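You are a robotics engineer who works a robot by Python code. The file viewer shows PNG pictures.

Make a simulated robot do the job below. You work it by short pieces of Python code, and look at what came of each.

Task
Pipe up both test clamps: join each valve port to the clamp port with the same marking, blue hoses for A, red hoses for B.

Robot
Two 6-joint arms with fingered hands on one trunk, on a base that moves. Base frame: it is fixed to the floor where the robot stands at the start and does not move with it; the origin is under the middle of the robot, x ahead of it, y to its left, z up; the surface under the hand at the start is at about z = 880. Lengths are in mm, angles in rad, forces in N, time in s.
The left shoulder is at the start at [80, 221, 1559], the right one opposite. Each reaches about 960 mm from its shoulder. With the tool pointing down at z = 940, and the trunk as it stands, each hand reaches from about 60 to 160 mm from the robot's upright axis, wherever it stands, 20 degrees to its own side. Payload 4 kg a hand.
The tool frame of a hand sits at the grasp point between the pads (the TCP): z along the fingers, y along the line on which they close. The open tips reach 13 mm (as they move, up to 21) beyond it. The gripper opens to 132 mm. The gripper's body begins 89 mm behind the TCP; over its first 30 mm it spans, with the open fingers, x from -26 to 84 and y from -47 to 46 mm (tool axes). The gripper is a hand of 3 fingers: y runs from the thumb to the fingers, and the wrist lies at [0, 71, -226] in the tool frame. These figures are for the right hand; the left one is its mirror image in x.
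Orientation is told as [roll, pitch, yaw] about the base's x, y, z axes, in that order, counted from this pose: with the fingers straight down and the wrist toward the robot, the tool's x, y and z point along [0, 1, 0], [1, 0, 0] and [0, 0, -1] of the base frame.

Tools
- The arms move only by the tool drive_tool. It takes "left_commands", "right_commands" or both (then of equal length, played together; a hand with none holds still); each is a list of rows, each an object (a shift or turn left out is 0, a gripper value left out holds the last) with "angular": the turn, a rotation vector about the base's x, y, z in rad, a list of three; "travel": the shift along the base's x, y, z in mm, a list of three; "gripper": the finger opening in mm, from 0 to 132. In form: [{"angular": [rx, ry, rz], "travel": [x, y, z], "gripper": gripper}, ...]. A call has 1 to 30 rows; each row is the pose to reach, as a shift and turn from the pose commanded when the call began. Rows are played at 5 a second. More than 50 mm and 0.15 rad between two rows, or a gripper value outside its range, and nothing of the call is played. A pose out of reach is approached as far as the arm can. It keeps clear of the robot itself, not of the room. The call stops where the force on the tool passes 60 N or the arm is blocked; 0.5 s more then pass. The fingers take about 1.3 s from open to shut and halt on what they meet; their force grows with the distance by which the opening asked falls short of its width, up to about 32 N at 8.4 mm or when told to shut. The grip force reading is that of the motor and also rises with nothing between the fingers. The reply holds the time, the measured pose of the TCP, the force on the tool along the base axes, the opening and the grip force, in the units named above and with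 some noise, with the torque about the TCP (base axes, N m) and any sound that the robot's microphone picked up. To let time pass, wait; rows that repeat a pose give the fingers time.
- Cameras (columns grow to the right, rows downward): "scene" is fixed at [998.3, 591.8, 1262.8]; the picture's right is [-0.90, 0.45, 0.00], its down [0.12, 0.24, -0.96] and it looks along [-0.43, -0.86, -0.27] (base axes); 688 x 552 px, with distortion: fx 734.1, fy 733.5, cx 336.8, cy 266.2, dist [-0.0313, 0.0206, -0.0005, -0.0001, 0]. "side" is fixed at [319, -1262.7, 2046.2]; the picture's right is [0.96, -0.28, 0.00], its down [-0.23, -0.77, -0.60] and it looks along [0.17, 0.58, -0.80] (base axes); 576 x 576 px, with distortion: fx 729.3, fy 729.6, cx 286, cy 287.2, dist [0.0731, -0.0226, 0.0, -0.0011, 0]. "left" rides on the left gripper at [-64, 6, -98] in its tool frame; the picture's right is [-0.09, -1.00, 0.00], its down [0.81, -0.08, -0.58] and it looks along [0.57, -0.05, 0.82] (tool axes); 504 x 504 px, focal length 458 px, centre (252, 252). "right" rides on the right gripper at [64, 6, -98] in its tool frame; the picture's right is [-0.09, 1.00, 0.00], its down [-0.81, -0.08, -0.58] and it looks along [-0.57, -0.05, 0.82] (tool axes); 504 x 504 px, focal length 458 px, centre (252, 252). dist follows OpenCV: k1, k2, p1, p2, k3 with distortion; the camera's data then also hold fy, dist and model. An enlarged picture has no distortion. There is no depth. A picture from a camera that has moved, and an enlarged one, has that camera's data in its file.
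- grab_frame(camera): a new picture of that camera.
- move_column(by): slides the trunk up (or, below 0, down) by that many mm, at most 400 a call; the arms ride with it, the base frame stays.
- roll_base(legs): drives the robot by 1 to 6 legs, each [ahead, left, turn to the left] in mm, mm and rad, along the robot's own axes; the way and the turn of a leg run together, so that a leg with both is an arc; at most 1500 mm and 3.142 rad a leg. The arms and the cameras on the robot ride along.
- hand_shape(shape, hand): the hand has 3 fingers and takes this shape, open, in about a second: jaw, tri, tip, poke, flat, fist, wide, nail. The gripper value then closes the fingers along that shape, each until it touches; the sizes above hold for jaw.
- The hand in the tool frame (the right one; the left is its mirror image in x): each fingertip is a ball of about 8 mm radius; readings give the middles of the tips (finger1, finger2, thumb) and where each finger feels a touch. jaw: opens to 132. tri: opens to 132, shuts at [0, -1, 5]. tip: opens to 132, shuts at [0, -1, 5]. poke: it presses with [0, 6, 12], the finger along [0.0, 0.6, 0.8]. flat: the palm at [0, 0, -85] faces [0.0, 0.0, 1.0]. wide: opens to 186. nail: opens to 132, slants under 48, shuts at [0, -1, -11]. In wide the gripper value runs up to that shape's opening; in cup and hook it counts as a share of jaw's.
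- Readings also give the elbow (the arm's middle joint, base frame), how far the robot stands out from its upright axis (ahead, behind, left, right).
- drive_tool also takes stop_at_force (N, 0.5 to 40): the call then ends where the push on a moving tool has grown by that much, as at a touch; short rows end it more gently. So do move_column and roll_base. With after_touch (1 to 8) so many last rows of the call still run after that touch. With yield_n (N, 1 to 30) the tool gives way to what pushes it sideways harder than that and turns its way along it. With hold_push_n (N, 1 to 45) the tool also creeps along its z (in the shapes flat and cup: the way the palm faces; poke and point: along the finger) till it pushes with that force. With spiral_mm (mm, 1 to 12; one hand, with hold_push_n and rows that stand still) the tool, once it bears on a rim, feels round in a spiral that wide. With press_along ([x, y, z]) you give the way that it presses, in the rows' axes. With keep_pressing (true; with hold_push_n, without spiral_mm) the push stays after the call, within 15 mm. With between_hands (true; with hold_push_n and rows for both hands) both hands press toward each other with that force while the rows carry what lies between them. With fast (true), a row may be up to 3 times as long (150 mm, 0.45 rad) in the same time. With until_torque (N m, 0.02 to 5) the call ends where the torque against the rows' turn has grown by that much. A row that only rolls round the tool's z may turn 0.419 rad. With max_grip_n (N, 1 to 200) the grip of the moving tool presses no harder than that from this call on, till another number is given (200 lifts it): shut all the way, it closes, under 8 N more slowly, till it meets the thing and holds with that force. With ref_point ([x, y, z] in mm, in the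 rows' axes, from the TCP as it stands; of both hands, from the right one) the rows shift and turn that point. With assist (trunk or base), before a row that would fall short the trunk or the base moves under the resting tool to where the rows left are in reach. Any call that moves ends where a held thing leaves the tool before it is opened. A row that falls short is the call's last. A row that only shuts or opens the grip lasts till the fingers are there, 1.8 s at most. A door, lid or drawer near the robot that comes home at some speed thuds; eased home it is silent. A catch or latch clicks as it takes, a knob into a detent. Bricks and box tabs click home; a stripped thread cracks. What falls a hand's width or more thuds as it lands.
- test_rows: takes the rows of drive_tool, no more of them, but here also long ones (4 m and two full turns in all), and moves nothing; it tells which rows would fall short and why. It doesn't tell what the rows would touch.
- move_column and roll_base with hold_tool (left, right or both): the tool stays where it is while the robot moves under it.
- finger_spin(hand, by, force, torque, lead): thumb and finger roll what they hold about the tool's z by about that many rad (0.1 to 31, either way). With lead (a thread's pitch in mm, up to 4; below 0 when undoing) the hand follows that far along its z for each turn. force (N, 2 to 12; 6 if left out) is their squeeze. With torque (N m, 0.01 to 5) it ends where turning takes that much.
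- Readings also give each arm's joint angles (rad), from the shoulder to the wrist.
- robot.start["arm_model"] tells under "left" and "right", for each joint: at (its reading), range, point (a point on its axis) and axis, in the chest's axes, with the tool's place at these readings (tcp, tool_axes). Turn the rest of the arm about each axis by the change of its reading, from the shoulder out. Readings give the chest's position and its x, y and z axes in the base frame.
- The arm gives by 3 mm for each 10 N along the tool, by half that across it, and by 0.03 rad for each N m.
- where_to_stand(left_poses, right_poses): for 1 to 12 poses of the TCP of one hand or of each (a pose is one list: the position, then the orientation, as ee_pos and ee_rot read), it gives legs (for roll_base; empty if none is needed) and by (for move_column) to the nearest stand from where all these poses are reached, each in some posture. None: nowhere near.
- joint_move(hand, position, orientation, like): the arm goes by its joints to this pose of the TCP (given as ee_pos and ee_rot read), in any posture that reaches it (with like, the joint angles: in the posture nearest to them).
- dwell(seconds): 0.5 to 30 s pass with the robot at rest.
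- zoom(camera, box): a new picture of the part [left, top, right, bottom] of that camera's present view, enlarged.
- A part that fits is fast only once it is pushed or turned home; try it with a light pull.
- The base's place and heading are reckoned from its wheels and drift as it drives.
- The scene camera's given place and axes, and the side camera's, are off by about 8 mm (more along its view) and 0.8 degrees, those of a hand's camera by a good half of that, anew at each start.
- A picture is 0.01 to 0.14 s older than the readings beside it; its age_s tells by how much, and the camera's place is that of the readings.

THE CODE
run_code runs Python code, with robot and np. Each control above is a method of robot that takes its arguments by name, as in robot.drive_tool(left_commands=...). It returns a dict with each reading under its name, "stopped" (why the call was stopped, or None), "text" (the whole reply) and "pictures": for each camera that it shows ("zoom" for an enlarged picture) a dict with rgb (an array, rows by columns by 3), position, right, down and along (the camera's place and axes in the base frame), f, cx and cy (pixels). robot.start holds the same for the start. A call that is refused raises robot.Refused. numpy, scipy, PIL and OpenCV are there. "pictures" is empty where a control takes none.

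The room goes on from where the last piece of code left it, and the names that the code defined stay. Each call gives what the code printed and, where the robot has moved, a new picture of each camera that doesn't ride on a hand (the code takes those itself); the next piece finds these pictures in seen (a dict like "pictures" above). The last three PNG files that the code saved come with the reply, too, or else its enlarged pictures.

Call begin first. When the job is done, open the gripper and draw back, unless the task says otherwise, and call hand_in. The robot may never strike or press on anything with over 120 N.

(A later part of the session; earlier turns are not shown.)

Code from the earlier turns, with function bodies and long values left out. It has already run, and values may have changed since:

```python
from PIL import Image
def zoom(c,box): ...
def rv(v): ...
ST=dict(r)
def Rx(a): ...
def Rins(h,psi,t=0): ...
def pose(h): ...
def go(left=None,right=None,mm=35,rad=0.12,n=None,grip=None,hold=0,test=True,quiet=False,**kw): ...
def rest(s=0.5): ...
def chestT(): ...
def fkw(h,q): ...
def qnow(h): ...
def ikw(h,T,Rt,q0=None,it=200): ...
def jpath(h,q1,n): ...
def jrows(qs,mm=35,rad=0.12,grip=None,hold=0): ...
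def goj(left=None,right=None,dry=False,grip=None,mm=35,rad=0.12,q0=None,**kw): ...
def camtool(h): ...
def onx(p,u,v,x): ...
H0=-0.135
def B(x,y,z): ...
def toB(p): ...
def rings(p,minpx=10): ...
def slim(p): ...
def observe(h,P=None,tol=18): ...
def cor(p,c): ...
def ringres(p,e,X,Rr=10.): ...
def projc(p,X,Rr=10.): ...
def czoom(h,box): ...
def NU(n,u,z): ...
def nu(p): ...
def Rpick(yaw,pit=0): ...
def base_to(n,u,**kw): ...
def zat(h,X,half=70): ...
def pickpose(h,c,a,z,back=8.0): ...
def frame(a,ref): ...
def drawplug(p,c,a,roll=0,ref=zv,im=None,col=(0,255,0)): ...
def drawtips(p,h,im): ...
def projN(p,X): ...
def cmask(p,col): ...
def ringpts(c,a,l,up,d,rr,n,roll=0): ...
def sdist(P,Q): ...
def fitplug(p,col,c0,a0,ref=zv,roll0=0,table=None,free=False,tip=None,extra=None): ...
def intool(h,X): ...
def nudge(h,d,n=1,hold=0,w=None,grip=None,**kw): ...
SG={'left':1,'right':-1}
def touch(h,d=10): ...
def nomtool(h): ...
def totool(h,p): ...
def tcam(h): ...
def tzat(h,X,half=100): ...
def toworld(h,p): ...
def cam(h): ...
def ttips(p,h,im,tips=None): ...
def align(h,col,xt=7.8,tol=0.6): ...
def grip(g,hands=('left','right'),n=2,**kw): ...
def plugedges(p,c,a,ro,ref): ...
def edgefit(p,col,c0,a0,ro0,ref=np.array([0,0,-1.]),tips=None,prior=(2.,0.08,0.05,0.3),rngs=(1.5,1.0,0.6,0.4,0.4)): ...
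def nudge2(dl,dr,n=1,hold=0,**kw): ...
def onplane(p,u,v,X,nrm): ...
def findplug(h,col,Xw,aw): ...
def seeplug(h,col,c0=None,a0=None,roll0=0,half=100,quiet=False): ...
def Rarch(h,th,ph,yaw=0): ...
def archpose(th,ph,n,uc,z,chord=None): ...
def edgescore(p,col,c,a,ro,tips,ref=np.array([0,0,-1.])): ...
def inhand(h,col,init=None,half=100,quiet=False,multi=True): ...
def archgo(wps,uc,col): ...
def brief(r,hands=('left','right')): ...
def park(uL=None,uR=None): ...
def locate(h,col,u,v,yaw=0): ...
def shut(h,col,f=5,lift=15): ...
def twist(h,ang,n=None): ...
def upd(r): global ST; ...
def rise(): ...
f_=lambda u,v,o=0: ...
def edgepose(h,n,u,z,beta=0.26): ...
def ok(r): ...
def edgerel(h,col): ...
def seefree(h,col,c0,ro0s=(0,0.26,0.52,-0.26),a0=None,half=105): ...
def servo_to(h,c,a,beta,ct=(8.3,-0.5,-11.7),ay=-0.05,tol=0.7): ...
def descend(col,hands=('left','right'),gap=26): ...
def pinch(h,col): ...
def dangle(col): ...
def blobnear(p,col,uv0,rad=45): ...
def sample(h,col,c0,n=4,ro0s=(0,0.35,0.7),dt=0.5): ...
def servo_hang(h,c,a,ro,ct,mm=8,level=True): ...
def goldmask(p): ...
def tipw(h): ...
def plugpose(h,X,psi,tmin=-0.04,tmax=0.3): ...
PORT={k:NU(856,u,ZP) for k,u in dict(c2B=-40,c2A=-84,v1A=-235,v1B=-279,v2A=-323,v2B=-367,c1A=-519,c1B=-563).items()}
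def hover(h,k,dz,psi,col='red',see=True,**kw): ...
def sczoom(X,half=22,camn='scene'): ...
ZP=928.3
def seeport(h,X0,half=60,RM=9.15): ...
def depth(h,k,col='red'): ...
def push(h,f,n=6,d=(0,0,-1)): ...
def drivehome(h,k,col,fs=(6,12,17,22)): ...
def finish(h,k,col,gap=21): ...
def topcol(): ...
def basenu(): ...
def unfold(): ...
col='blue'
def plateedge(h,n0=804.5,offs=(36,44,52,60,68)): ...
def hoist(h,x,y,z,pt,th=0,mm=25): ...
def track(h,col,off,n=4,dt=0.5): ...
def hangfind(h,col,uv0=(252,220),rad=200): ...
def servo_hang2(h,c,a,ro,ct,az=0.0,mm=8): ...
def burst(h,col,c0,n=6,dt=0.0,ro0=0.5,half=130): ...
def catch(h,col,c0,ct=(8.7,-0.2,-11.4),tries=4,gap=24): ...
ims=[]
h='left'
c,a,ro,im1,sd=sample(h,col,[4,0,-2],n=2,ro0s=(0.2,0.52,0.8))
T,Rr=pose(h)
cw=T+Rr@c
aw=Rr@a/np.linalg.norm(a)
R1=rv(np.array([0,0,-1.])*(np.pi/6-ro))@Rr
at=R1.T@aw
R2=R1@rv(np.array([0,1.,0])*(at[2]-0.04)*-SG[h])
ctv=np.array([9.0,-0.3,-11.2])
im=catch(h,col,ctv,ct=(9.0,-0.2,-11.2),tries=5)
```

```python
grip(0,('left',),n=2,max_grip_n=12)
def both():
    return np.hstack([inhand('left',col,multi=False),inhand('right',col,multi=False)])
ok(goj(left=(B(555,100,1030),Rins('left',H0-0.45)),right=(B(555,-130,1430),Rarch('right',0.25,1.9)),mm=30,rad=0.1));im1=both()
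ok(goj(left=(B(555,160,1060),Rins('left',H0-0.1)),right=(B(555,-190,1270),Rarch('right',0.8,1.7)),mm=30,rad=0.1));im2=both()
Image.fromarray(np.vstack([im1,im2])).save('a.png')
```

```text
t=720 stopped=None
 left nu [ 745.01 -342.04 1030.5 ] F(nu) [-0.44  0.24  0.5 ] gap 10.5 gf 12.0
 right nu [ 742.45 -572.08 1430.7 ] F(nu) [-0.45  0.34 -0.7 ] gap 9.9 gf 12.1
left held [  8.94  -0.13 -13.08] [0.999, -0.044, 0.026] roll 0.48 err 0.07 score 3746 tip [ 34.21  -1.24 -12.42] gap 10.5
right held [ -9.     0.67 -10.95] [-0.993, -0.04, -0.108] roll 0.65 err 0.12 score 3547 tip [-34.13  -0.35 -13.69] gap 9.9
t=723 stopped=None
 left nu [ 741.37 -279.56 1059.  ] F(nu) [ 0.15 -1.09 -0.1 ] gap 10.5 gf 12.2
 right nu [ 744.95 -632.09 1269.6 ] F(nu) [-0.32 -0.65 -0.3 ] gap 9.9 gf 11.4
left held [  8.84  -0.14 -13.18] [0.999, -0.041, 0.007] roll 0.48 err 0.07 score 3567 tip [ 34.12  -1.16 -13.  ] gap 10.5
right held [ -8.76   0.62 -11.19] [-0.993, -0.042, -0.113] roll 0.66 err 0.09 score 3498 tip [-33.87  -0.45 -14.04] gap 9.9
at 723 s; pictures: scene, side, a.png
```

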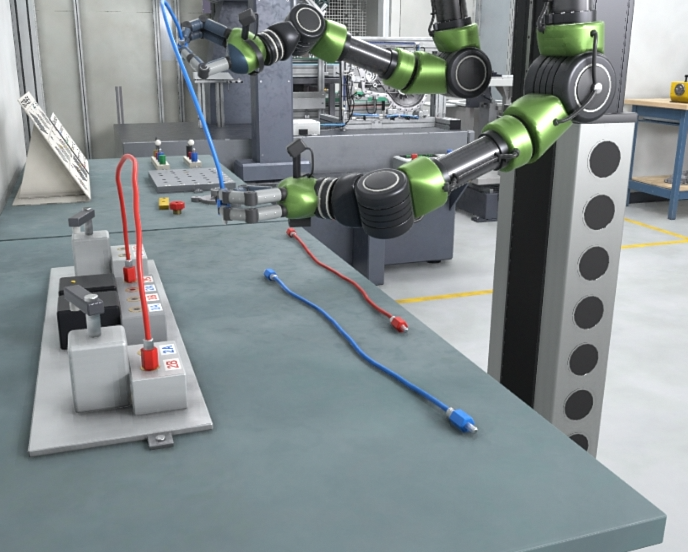

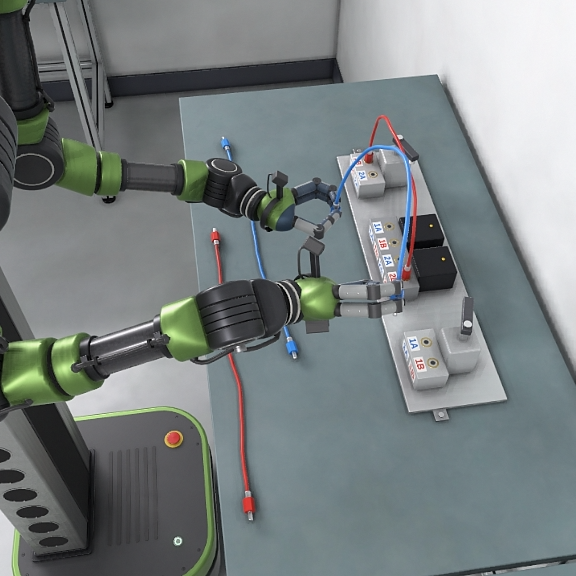

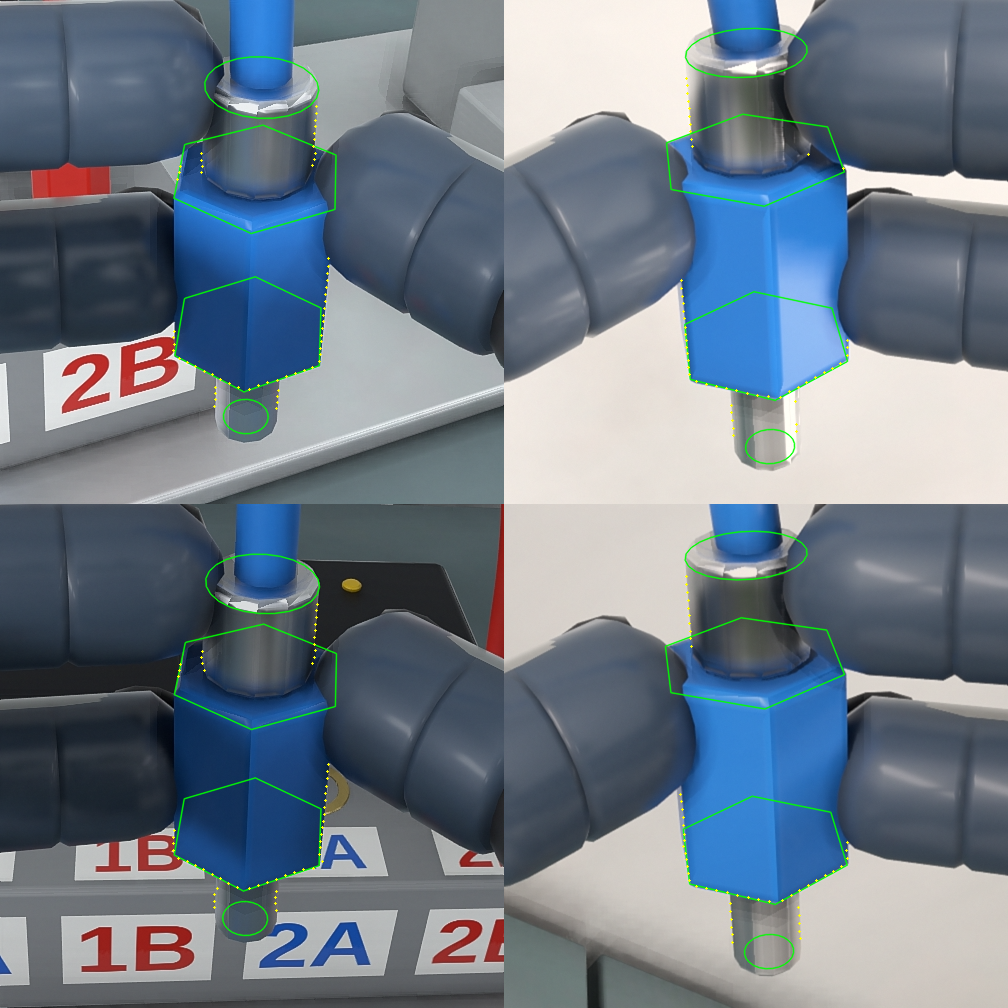

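```python
ok(goj(left=(B(560,90,1070),Rins('left',H0-0.2)),right=(B(560,-230,1070),Rins('right',H0-0.05,-0.1)),mm=30,rad=0.1));im1=both()
r=upd(robot.move_column(by=-140,hold_tool='both'));print(r['stopped'],r['chest position'])
base_to(182,-74)
brief(ST,('left','right'));im2=both()
print({k:nu(v) for k,v in PORT.items()})
Image.fromarray(np.vstack([im1,im2])).save('a.png')
```

```text
t=726 stopped=None
 left nu [ 746.72 -353.11 1069.1 ] F(nu) [ 1.11 -0.76 -0.3 ] gap 10.1 gf 12.3
 right nu [ 748.82 -667.99 1071.3 ] F(nu) [-0.46  0.44 -0.4 ] gap 9.9 gf 12.0
left held [  9.43  -0.06 -12.21] [0.999, -0.039, 0.01] roll 0.47 err 0.09 score 3684 tip [ 34.71  -1.06 -11.95] gap 10.1
right held [ -8.96   0.62 -11.09] [-0.994, -0.041, -0.106] roll 0.66 err 0.07 score 3287 tip [-34.1   -0.43 -13.77] gap 9.9
None [130.2, -462.5, 1445.2]
base [186.69 -85.35   0.  ] -0.133 None
t=731 stopped=None
 left nu [ 740.76    8.78 1069.8 ] F(nu) [-0.87 -1.03  0.  ] gap 10.3 gf 12.1
 right nu [ 744.71 -306.36 1072.9 ] F(nu) [-0.4  -0.05 -0.1 ] gap 9.9 gf 11.8
left held [  8.79  -0.23 -13.14] [0.999, -0.042, 0.015] roll 0.47 err 0.08 score 3729 tip [ 34.07  -1.3  -12.76] gap 10.3
right held [ -8.33   0.56 -11.62] [-0.987, -0.045, -0.153] roll 0.71 err 0.05 score 3267 tip [-33.3   -0.59 -15.5 ] gap 9.9
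{'c2B': array([856.91, -33.02, 928.3 ]), 'c2A': array([856. , -84. , 928.3]), 'v1A': array([ 856. , -235. ,  928.3]), 'v1B': array([ 856. , -279. ,  928.3]), 'v2A': array([ 856. , -323. ,  928.3]), 'v2B': array([ 859.63, -360.59,  928.3 ]), 'c1A': array([ 856. , -519. ,  928.3]), 'c1B': array([ 856. , -563. ,  928.3])}
at 732 s; pictures: scene, side, a.png
```

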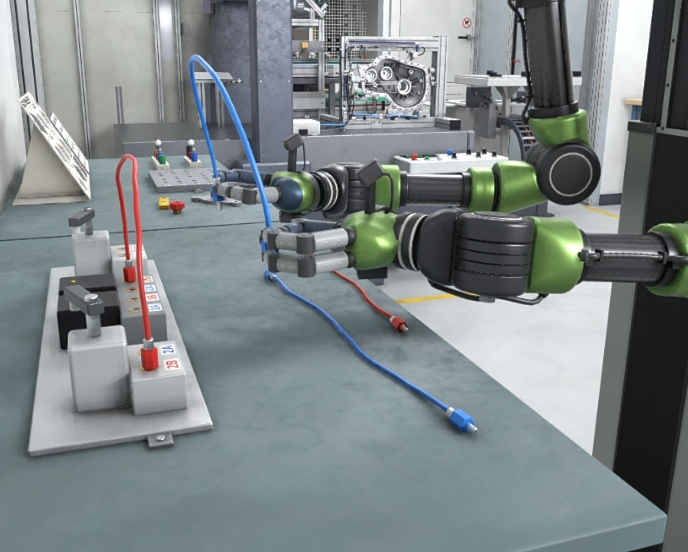

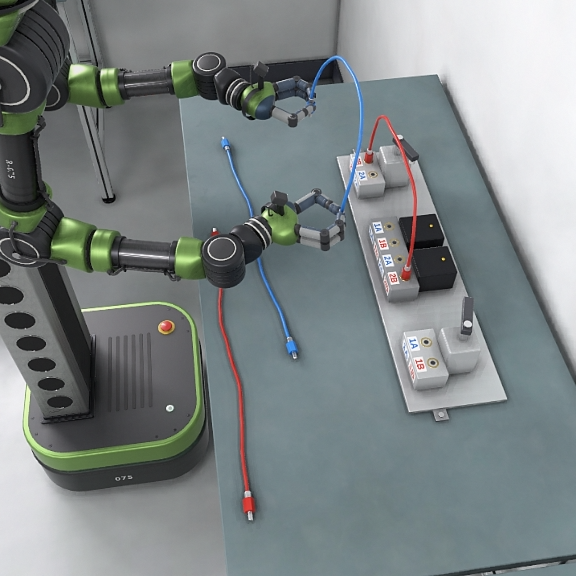

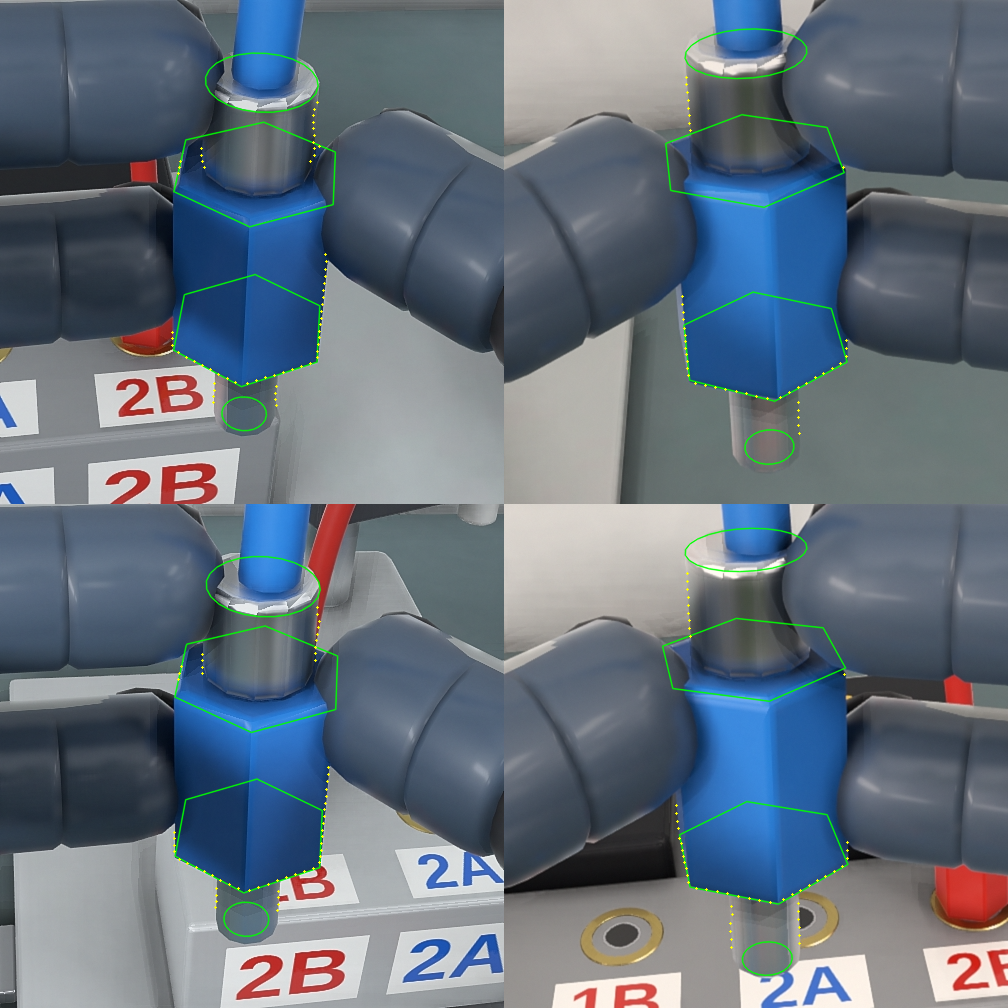

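```python
for k_,u_ in (('c2A',-78),('v1A',-226),('v1B',-271),('v2A',-316),('c1A',-513),('c1B',-558)): PORT[k_]=NU(858,u_,ZP)
h='right';k='v2A';psi=-0.38
ok(go(left=(NU(775,-20,1060),Rins('left',H0-0.3,-0.3)),right=plugpose(h,PORT[k]+NU(-25,0,40),psi,tmin=-0.1),mm=22,rad=0.08,hold=1))
im1=both();X,rr,cov,im=seeport(h,PORT[k]);print(nu(X),rr,cov)
Image.fromarray(np.hstack([im,cam(h)['rgb']])).save('a.png')
```

```text
t=734 stopped=None
 left nu [ 774.31  -21.28 1057.9 ] F(nu) [-0.9  -0.83 -1.3 ] gap 10.3 gf 11.8
 right nu [ 842.53 -322.94 1004.  ] F(nu) [-0.24  0.27 -1.4 ] gap 9.9 gf 11.9
left held [  8.54  -0.21 -13.38] [0.999, -0.043, -0.0] roll 0.47 err 0.07 score 4070 tip [ 33.81  -1.3  -13.38] gap 10.3
right held [ -7.49   0.66 -12.31] [-0.985, -0.049, -0.164] roll 0.72 err 0.05 score 3712 tip [-32.42  -0.58 -16.45] gap 9.9
[ 862.7  -309.46  928.3 ] 9.249014758886942 1.0
at 734 s; pictures: scene, side, a.png
```

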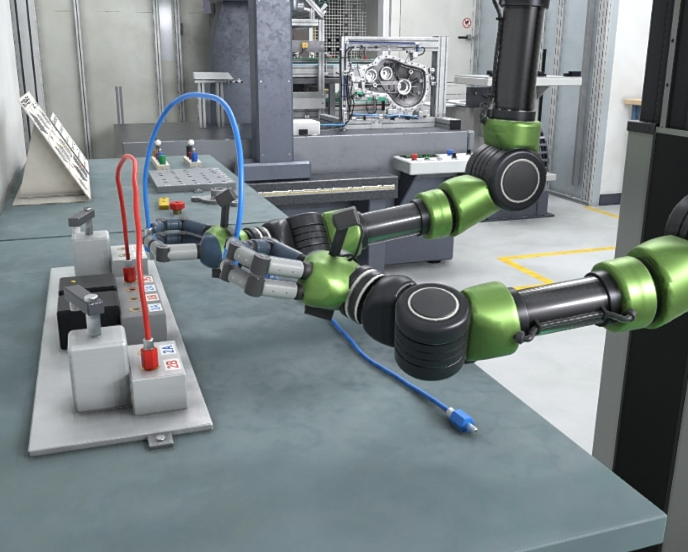

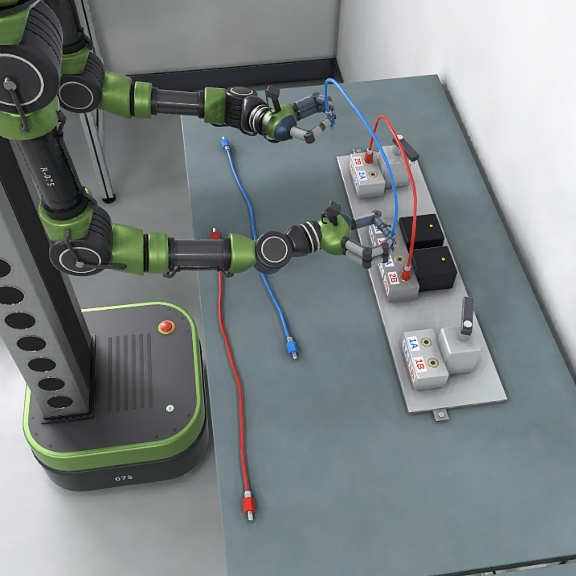

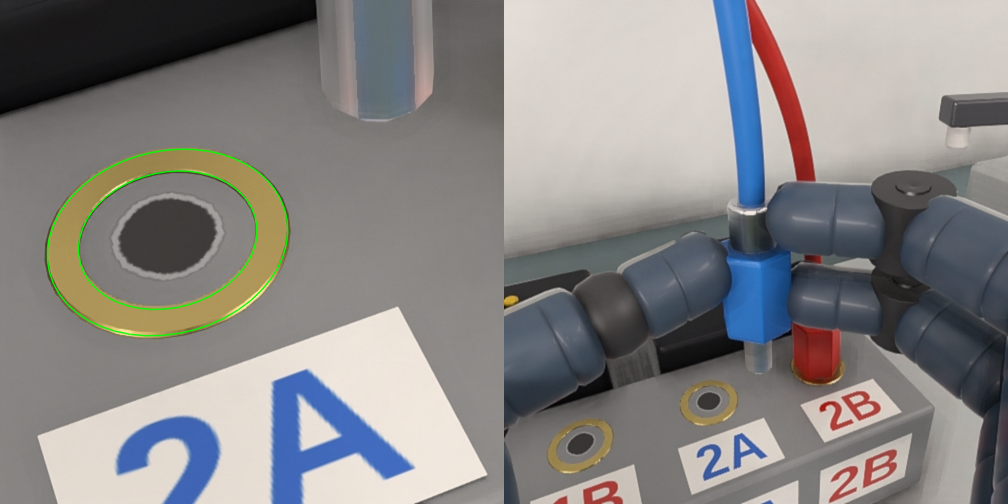

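```python
PORT[k]=X
im=hover(h,k,14,psi,col,tmin=-0.07);print(ST['right_fingertips'],ST['right_contact_force'])
Image.fromarray(np.hstack([im,cam(h)['rgb']])).save('a.png')
zoom('scene',(90,190,230,300))
```

```text
right port [ 860.39 -309.52  928.3 ] r 9.21 cov 1.00 tip-port [ 1.81  0.33 12.93] axis [-0.101, 0.033, -0.994] held [ -7.65   0.61 -12.18] [-0.984, -0.047, -0.174]
[[12.2, 11.7, -11.0], [-11.5, 13.9, -9.5], [-0.3, -11.3, -13.5]] [-0.2, -0.3, -0.7]
at 736 s; pictures: scene, side, a.png
```

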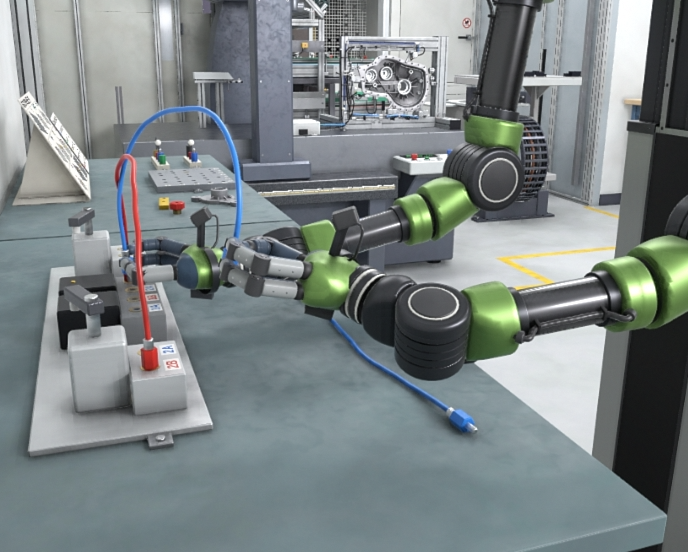

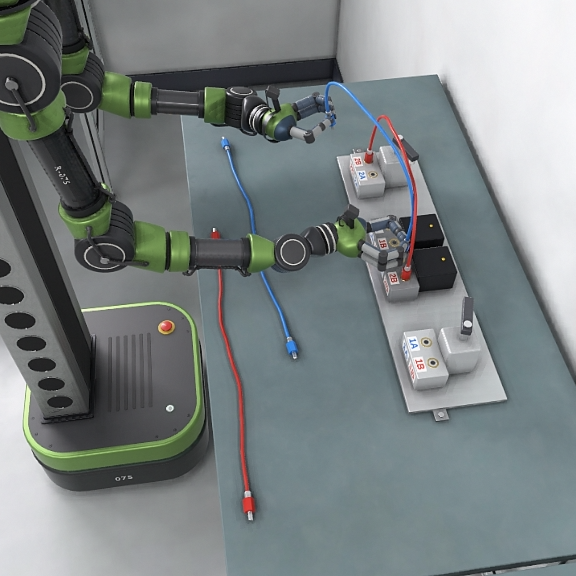

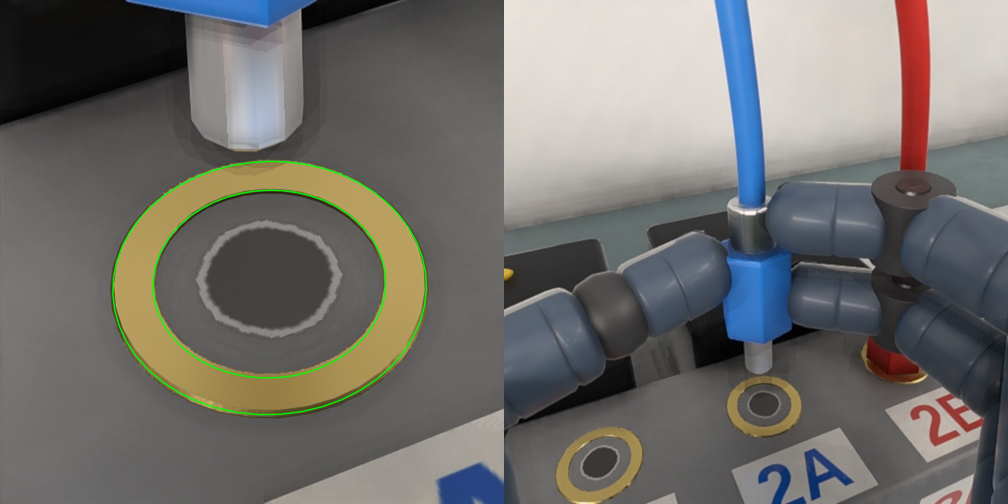

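```python
im1=hover(h,k,3.5,psi,col,tmin=-0.03)
t,aw=tipw(h);d=PORT[k]-t;d[2]=0
if np.linalg.norm(d)>0.7: nudge(h,d,n=1,hold=1)
im2=depth(h,k,col);X,rr,cov,im3=seeport(h,PORT[k]);print(nu(X),rr,cov,nu(tipw(h)[0]-X))
Image.fromarray(np.hstack([im1,im3])).save('a.png')
```

```text
right port [ 862.3  -310.99  928.3 ] r 9.29 cov 0.91 tip-port [ 1.32 -0.17  3.44] axis [-0.145, 0.049, -0.988] held [ -8.44   0.39 -11.35] [-0.982, -0.04, -0.182]
right tip-port [-0.54  0.64  3.32] axis [-0.153, 0.052, -0.987] held [ -8.51   0.39 -11.26] [-0.981, -0.039, -0.191] roll 0.72 gap 9.6 F [ 0.92 -0.08 -0.2 ]
[ 861.77 -310.1   928.3 ] 9.334569009099772 0.90625 [-0.01 -0.25  3.32]
at 738 s; pictures: scene, side, a.png
```

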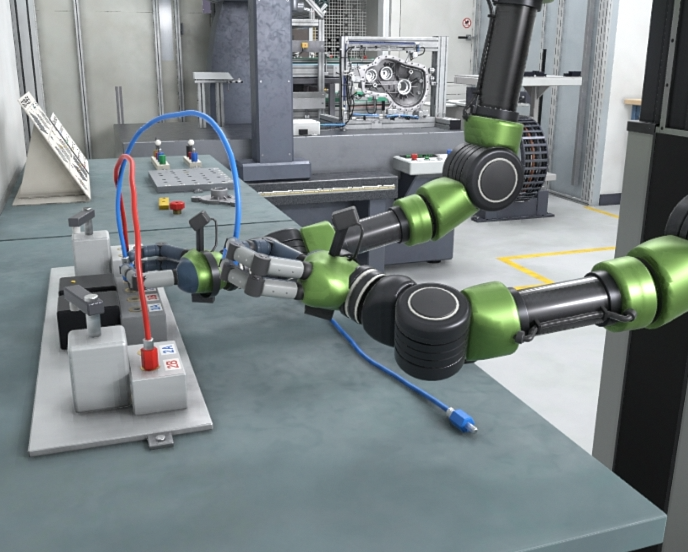

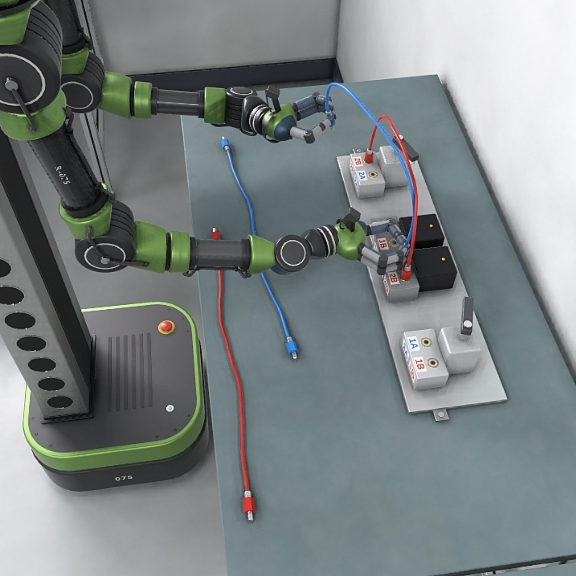

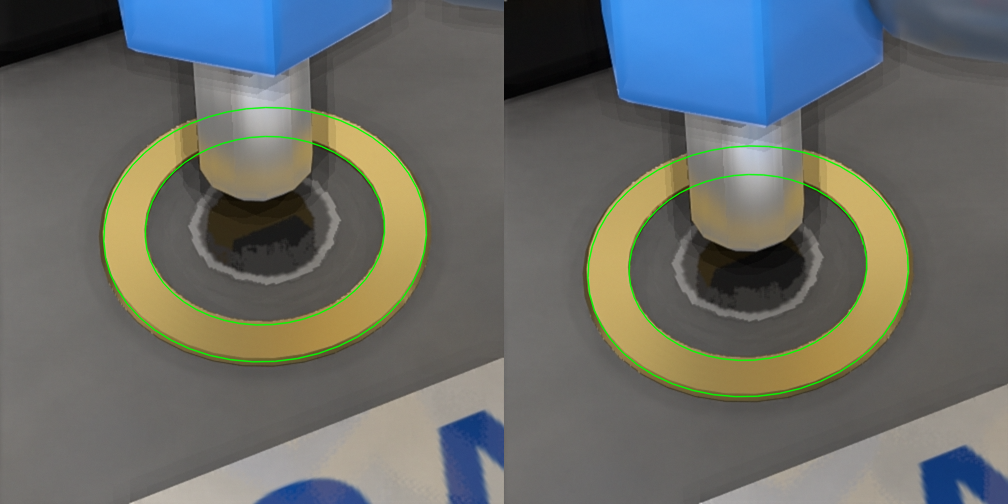

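```python
PORT[k]=X
r=nudge(h,[0,0,-6.5],n=5,stop_at_force=2.5);print(r['stopped']);depth(h,k,col)
def upright(h,k,col,n=4,f=2.5):
    for i in range(n):
        t,aw=tipw(h);d=np.array([aw[0],aw[1],0])*30
        if np.linalg.norm(d)<1.2: break
        d*=min(1,2.2/np.linalg.norm(d))
        r=upd(robot.drive_tool(**{h+'_commands':[{'travel':(d*s).tolist()} for s in (0.5,1,1,1)]},hold_push_n=f,press_along=[0,0,-1]))
        im=depth(h,k,col)
    return depth(h,k,col)
if tipw(h)[0][2]-ZP<-0.8:
    im=upright(h,k,col);Image.fromarray(np.hstack([im,cam(h)['rgb']])).save('a.png')
```

```text
None
right tip-port [-0.66  1.08 -3.37] axis [-0.158, 0.047, -0.986] held [ -8.6    0.44 -11.16] [-0.98, -0.032, -0.195] roll 0.73 gap 9.6 F [-0.71 -0.7   2.  ]
right tip-port [-1.29  0.66 -2.7 ] axis [-0.109, 0.038, -0.993] held [ -8.26   0.31 -10.76] [-0.988, -0.041, -0.147] roll 0.71 gap 9.5 F [ 0.29 -0.31  2.17]
right tip-port [-1.31  0.74 -3.62] axis [-0.077, 0.021, -0.997] held [-8.72  0.13 -9.68] [-0.993, -0.037, -0.11] roll 0.70 gap 9.4 F [ 1.64 -0.71  2.23]
right tip-port [-0.61  0.06 -3.24] axis [-0.004, 0.003, -1.0] held [-8.98 -0.09 -8.61] [-0.998, -0.047, -0.036] roll 0.68 gap 10.2 F [ 2.18 -0.84  1.37]
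right tip-port [-0.37 -0.   -3.18] axis [0.01, -0.0, -1.0] held [-8.92 -0.07 -8.72] [-0.999, -0.049, -0.022] roll 0.68 gap 10.2 F [ 2.18 -0.84  1.37]
at 742 s; pictures: scene, side, a.png
```

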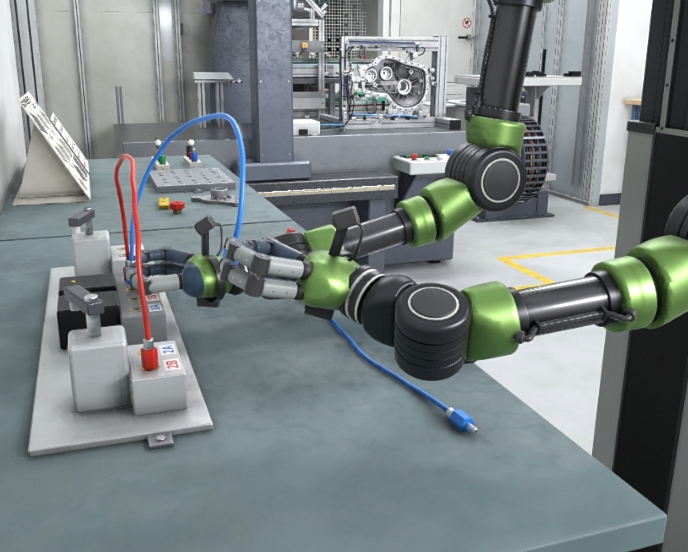

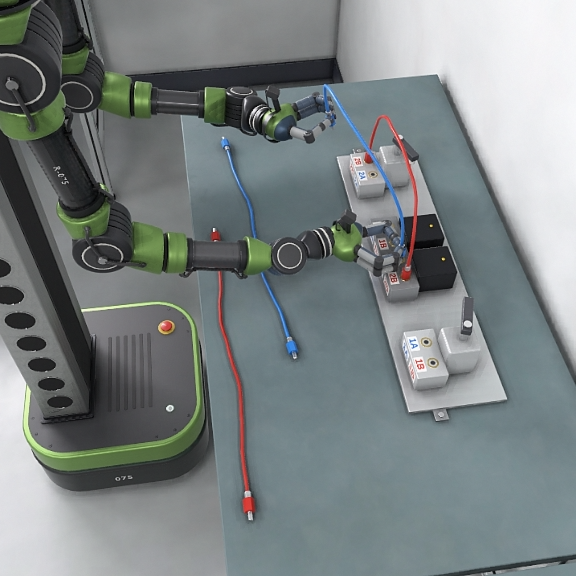

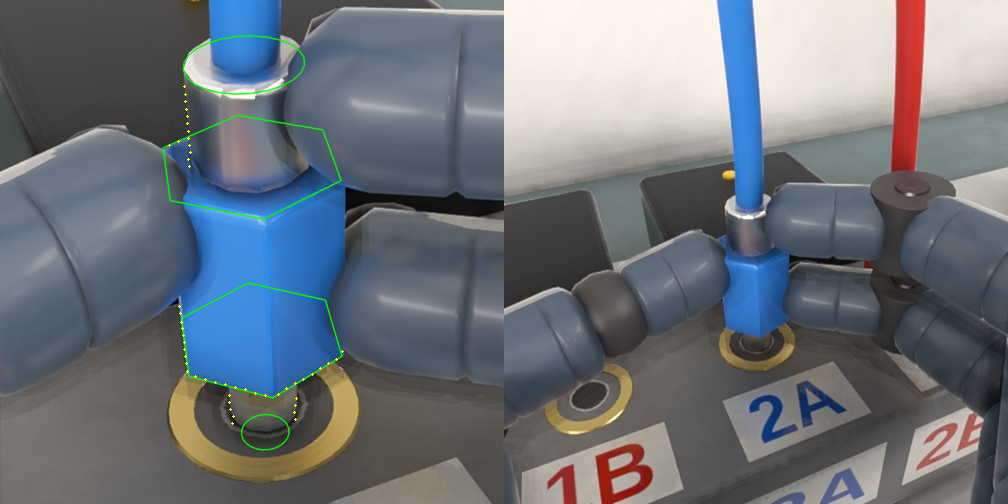

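```python
T,Rr=pose(h);zt=Rr[:,2]*[1,1,0]
r=upd(robot.drive_tool(right_commands=[{'travel':(zt*0.9).tolist()}]*3,hold_push_n=3,press_along=[0,0,-1]));depth(h,k,col)
sn,im=drivehome(h,k,col);print(sn,ST['right_fingertips'])
Image.fromarray(np.hstack([im,cam(h)['rgb']])).save('a.png')
```

```text
right tip-port [ 0.72  0.1  -3.69] axis [0.004, -0.009, -1.0] held [-8.51  0.1  -9.34] [-0.999, -0.043, -0.025] roll 0.68 gap 10.3 F [ 2.01 -0.84  2.78]
push 6 [] None
right tip-port [ 0.13 -0.71 -7.39] axis [-0.001, 0.002, -1.0] held [-8.4   0.33 -9.33] [-0.998, -0.051, -0.036] roll 0.69 gap 9.1 F [ 2.18 -0.76  4.22]
push 12 [] None
right tip-port [  0.78   0.97 -11.14] axis [-0.009, -0.009, -1.0] held [-7.61  0.64 -9.8 ] [-0.998, -0.034, -0.044] roll 0.75 gap 9.1 F [ 1.51 -0.63  8.75]
push 17 ['heard: snap'] None
right tip-port [  0.61   0.42 -12.95] axis [-0.013, -0.013, -1.0] held [-7.83  0.74 -9.61] [-0.998, -0.035, -0.047] roll 0.76 gap 9.1 F [ 0.01 -1.76 13.88]
True [[11.9, 11.6, -12.0], [-11.5, 13.9, -9.5], [-0.2, -12.4, -13.7]]
at 750 s; pictures: scene, side, a.png
```

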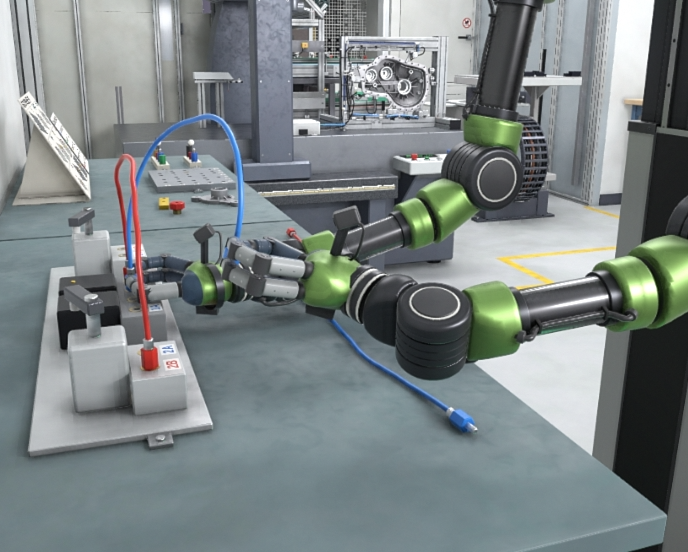

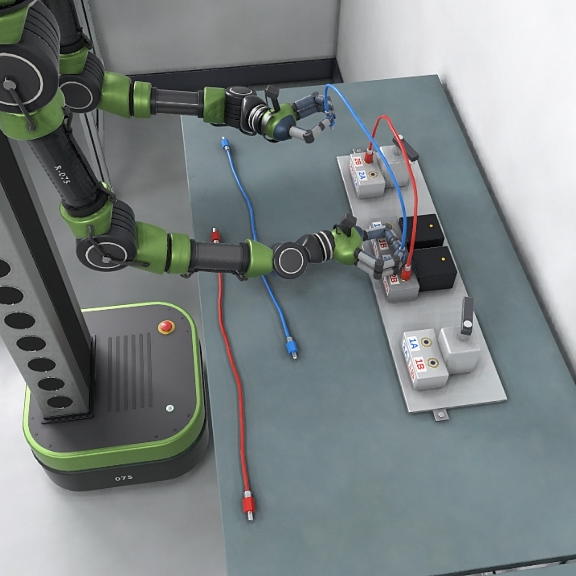

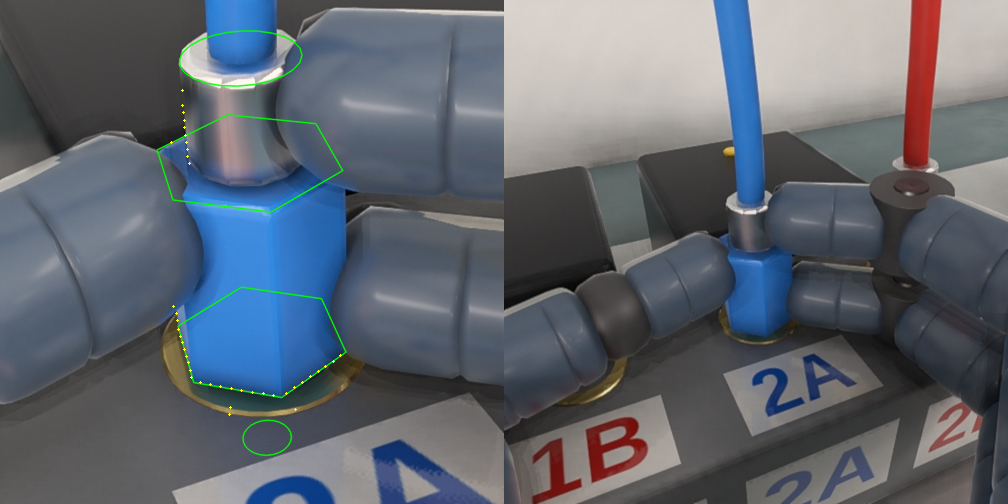

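```python
im=finish(h,k,col);im2=inhand('left',col,multi=False)
Image.fromarray(np.hstack([im,cam(h)['rgb']])).save('a.png')
```

```text
push 2: [] right tip-port [ -1.05  -0.15 -13.27] axis [-0.018, -0.003, -1.0] held [-8.3   0.52 -9.75] [-0.998, -0.039, -0.048] roll 0.75 gap 9.1 F [ 1.27 -0.7   4.8 ]
  pull 4: [] right tip-port [ -0.12  -0.13 -12.77] axis [-0.004, 0.009, -1.0] held [-8.5   0.1  -9.49] [-0.998, -0.055, -0.037] roll 0.74 gap 9.0 F [ 3.78  0.64 -3.46]
  push 16: [] right tip-port [  4.34  -1.42 -16.74] axis [0.122, -0.134, -0.984] held [-11.02  -0.58  -9.22] [-0.992, 0.027, 0.127] roll 0.80 gap 9.2 F [ 0.36 -1.75 13.89]
  push 1: [] right tip-port [  3.66  -1.68 -16.38] axis [0.12, -0.109, -0.987] held [-11.3   -0.55  -9.53] [-0.993, 0.014, 0.119] roll 0.76 gap 9.2 F [2.38 0.07 3.05]
t=762 stopped=None
 right nu [ 819.09 -293.73  974.4 ] F(nu) [-0.54  0.23  0.3 ] gap 21.1 gf 0.0
left held [  8.89   0.33 -13.1 ] [1.0, -0.027, -0.001] roll 0.43 err 0.05 score 3888 tip [ 34.18  -0.34 -13.12] gap 10.4
at 762 s; pictures: scene, side, a.png
```

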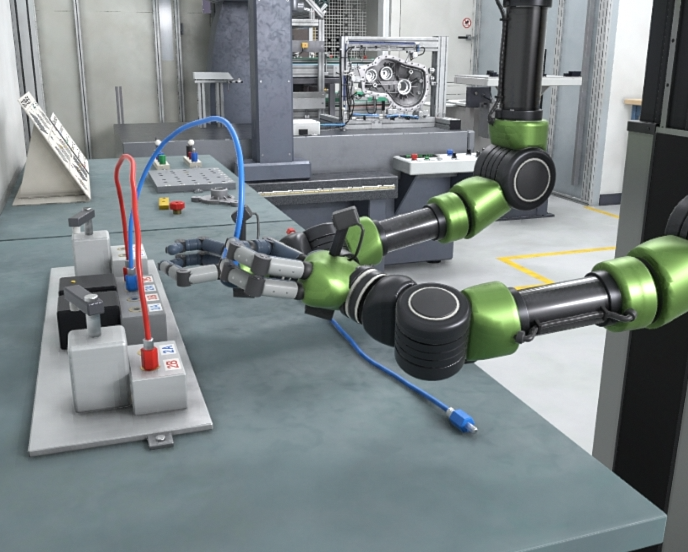

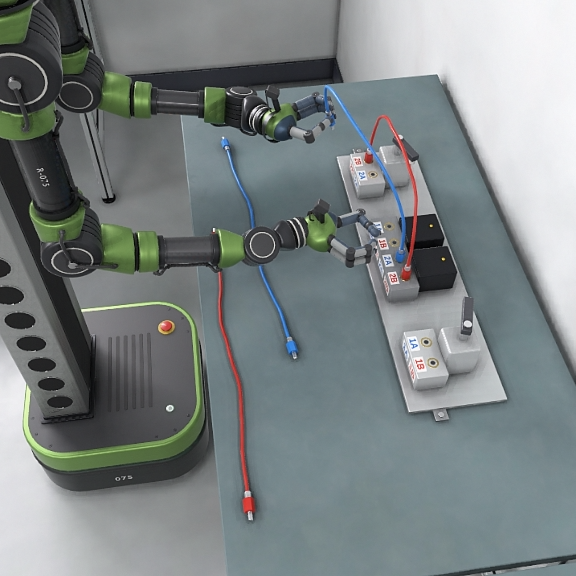

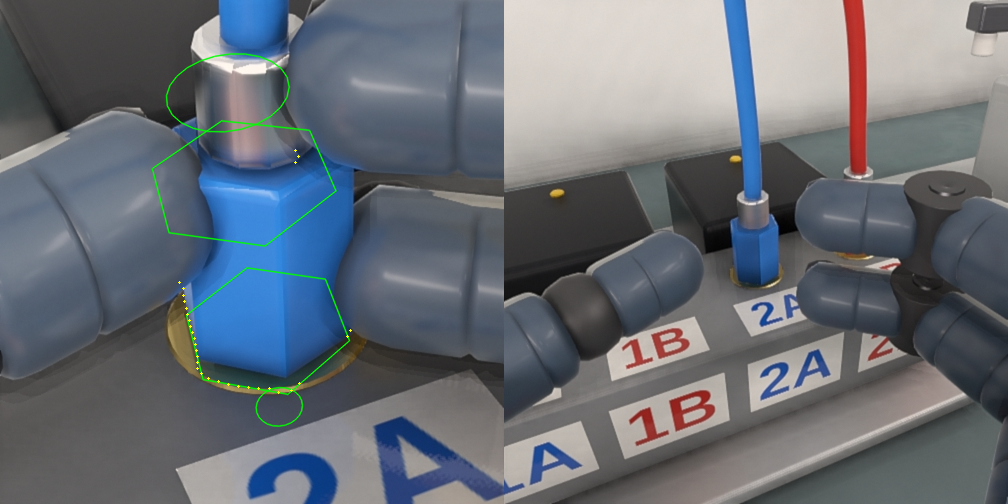

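```python
ok(go(right=(B(540,-260,1060),Rins('right',H0)),mm=30,rad=0.1,quiet=True))
ok(go(left=(NU(785,-70,1040),Rins('left',H0-0.1,-0.1)),mm=15,rad=0.06,quiet=True))
base_to(185,-318,hold_tool='left')
h='left';k='c2A';psi=0.38;PORT[k]=NU(859,-74,ZP)
inhand(h,col,multi=False)
ok(go(left=plugpose(h,PORT[k]+NU(-25,0,40),psi),mm=15,rad=0.07,hold=1))
im1=inhand(h,col,multi=True);X,rr,cov,im=seeport(h,PORT[k]);print(nu(X),rr,cov)
Image.fromarray(np.hstack([im,cam(h)['rgb']])).save('a.png')
```

```text
base [ 189.07 -325.82    0.  ] -0.128 None
left held [  9.11   0.37 -12.9 ] [1.0, -0.027, 0.003] roll 0.42 err 0.05 score 3566 tip [ 34.4   -0.31 -12.84] gap 10.4
t=772 stopped=None
 left nu [ 845.93  -70.08 1003.4 ] F(nu) [-0.08  0.59 -0.5 ] gap 10.4 gf 12.1
left held [  9.55   0.37 -12.42] [1.0, -0.027, 0.001] roll 0.41 err 0.08 score 3740 tip [ 34.84  -0.31 -12.39] gap 10.4
[857.81 -67.64 928.3 ] 9.22101149515151 0.96875
at 772 s; pictures: scene, side, a.png
```

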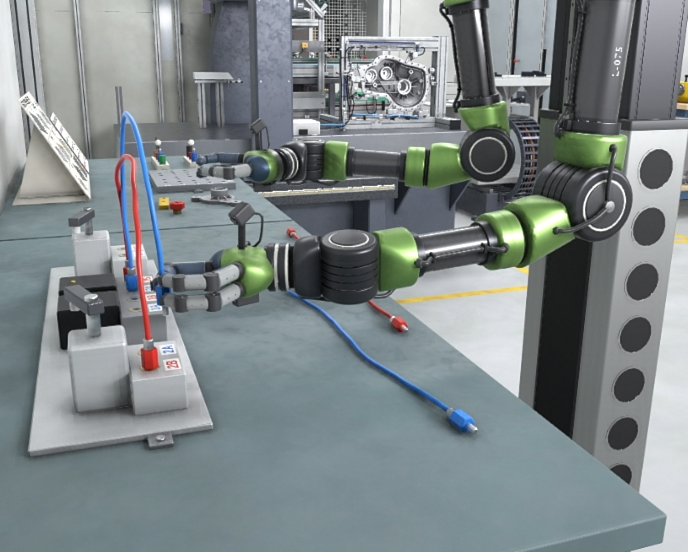

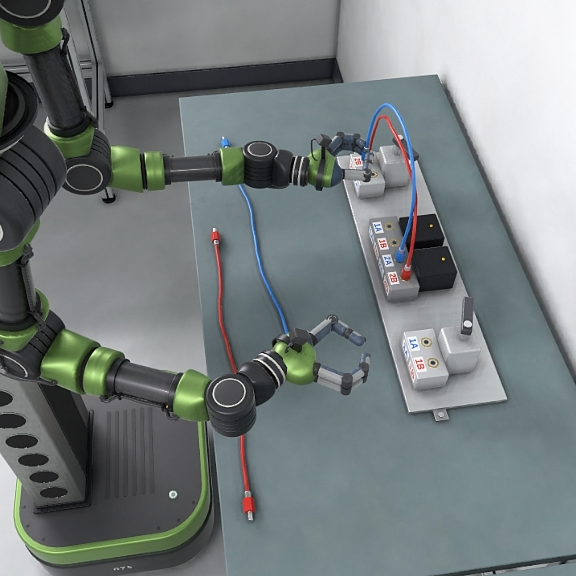

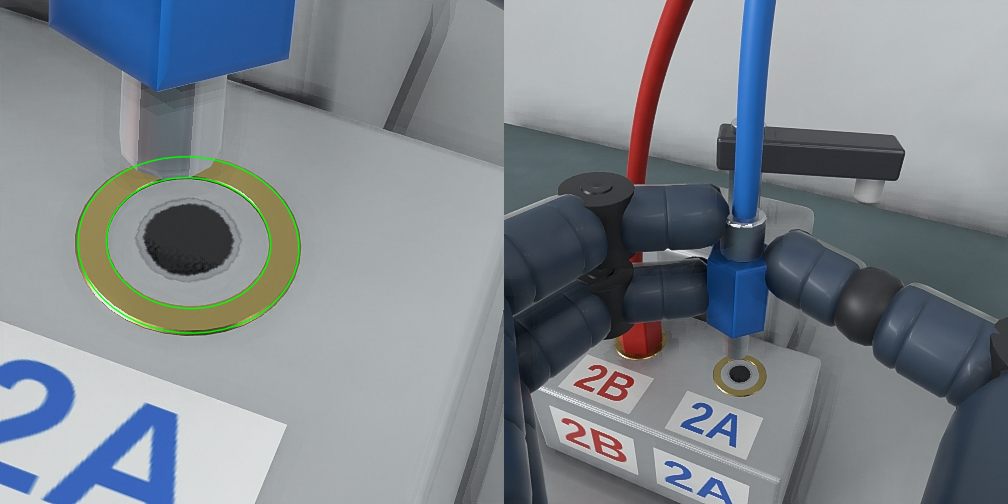

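```python
PORT[k]=X
def enter(h,k,psi,col,tmin=-0.03):
    im1=hover(h,k,14,psi,col,tmin=tmin)
    im1=hover(h,k,3.5,psi,col,tmin=tmin)
    for i in range(2):
        t,aw=tipw(h);d=PORT[k]-t;d[2]=0
        if np.linalg.norm(d)<0.7: break
        nudge(h,d,n=1,hold=1);inhand(h,col,multi=False,quiet=True);X,rr,cov,im1=seeport(h,PORT[k])
        if cov>0.45: PORT[k]=X
        print('  trim',nu(tipw(h)[0]-PORT[k]),cov)
    return im1
im1=enter(h,k,psi,col)
r=nudge(h,[0,0,-6.5],n=5,stop_at_force=2.5);print(r['stopped']);im2=depth(h,k,col)
Image.fromarray(np.hstack([im1,cam(h)['rgb']])).save('a.png')
```

```text
left port [857.39 -67.91 928.3 ] r 9.28 cov 1.00 tip-port [ 0.64  0.14 14.1 ] axis [-0.007, 0.001, -1.0] held [  9.75   0.38 -12.23] [1.0, -0.026, -0.003]
left port [856.32 -66.75 928.3 ] r 9.28 cov 0.91 tip-port [-0.18 -0.96  3.37] axis [-0.0, -0.005, -1.0] held [  9.59   0.33 -12.41] [1.0, -0.029, -0.006]
  trim [-1.15 -0.68  3.43] 0.875
  trim [1.32 1.   1.85] 0.90625
stopped in row 5 (left hand): the force on the tool changed by as much as was asked; the commanded pose now lies on the row's line, as far along as the tool got
left tip-port [ 0.87  1.79 -3.59] axis [-0.015, -0.016, -1.0] held [  9.47   0.21 -12.55] [0.999, -0.034, -0.022] roll 0.40 gap 10.5 F [-0.4  -0.76  0.7 ]
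at 778 s; pictures: scene, side, a.png
```

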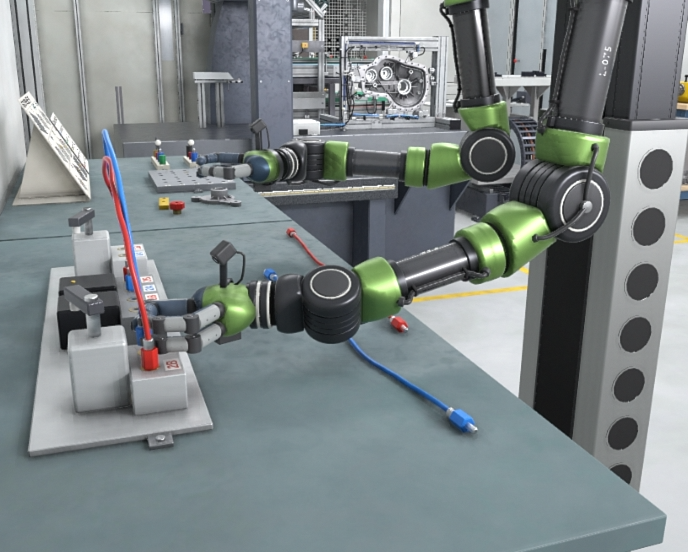

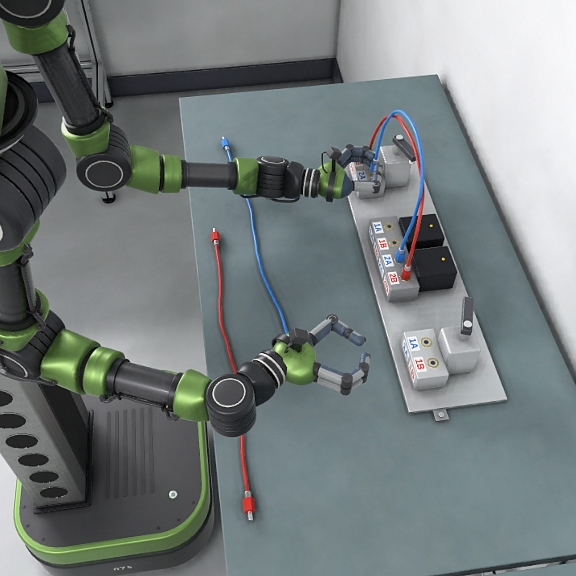

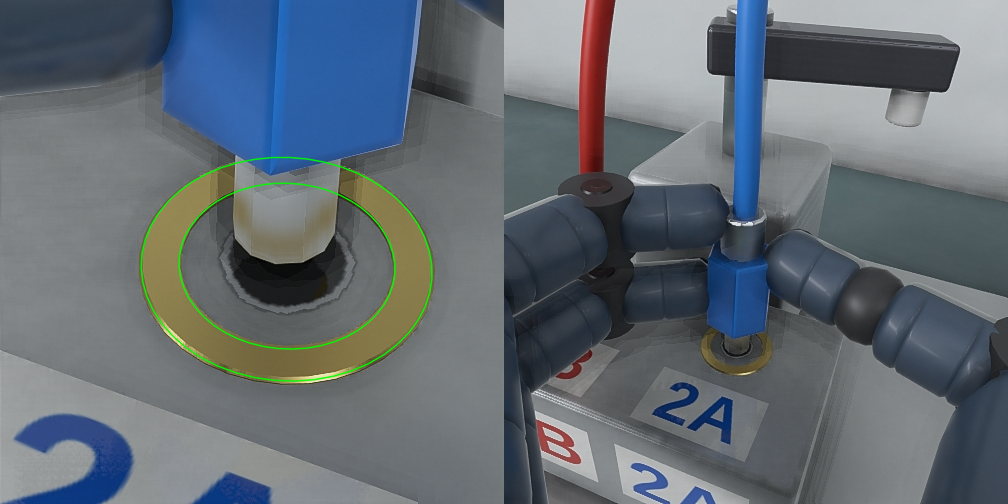

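```python
sn,im=drivehome(h,k,col);print(sn,ST['left_fingertips'])
Image.fromarray(np.hstack([im,cam(h)['rgb']])).save('a.png')
```

```text
push 6 [] None
left tip-port [ 0.12  1.33 -6.17] axis [-0.023, -0.018, -1.0] held [  9.14   0.27 -12.64] [0.999, -0.032, -0.033] roll 0.41 gap 10.5 F [-0.55  0.13  3.24]
push 12 [] None
left tip-port [ 1.21  1.1  -8.13] axis [-0.027, -0.009, -1.0] held [  8.75   0.85 -12.94] [0.999, -0.022, -0.038] roll 0.37 gap 10.2 F [-0.61  0.25  8.98]
push 17 ['heard: snap'] None
left tip-port [  0.49   0.97 -11.88] axis [-0.03, -0.011, -0.999] held [  8.8    0.88 -13.01] [0.999, -0.024, -0.041] roll 0.36 gap 10.4 F [-1.67 -0.26 13.65]
True [[-11.8, 11.8, -10.7], [12.3, 14.2, -11.5], [0.1, -12.7, -13.7]]
at 785 s; pictures: scene, side, a.png
```

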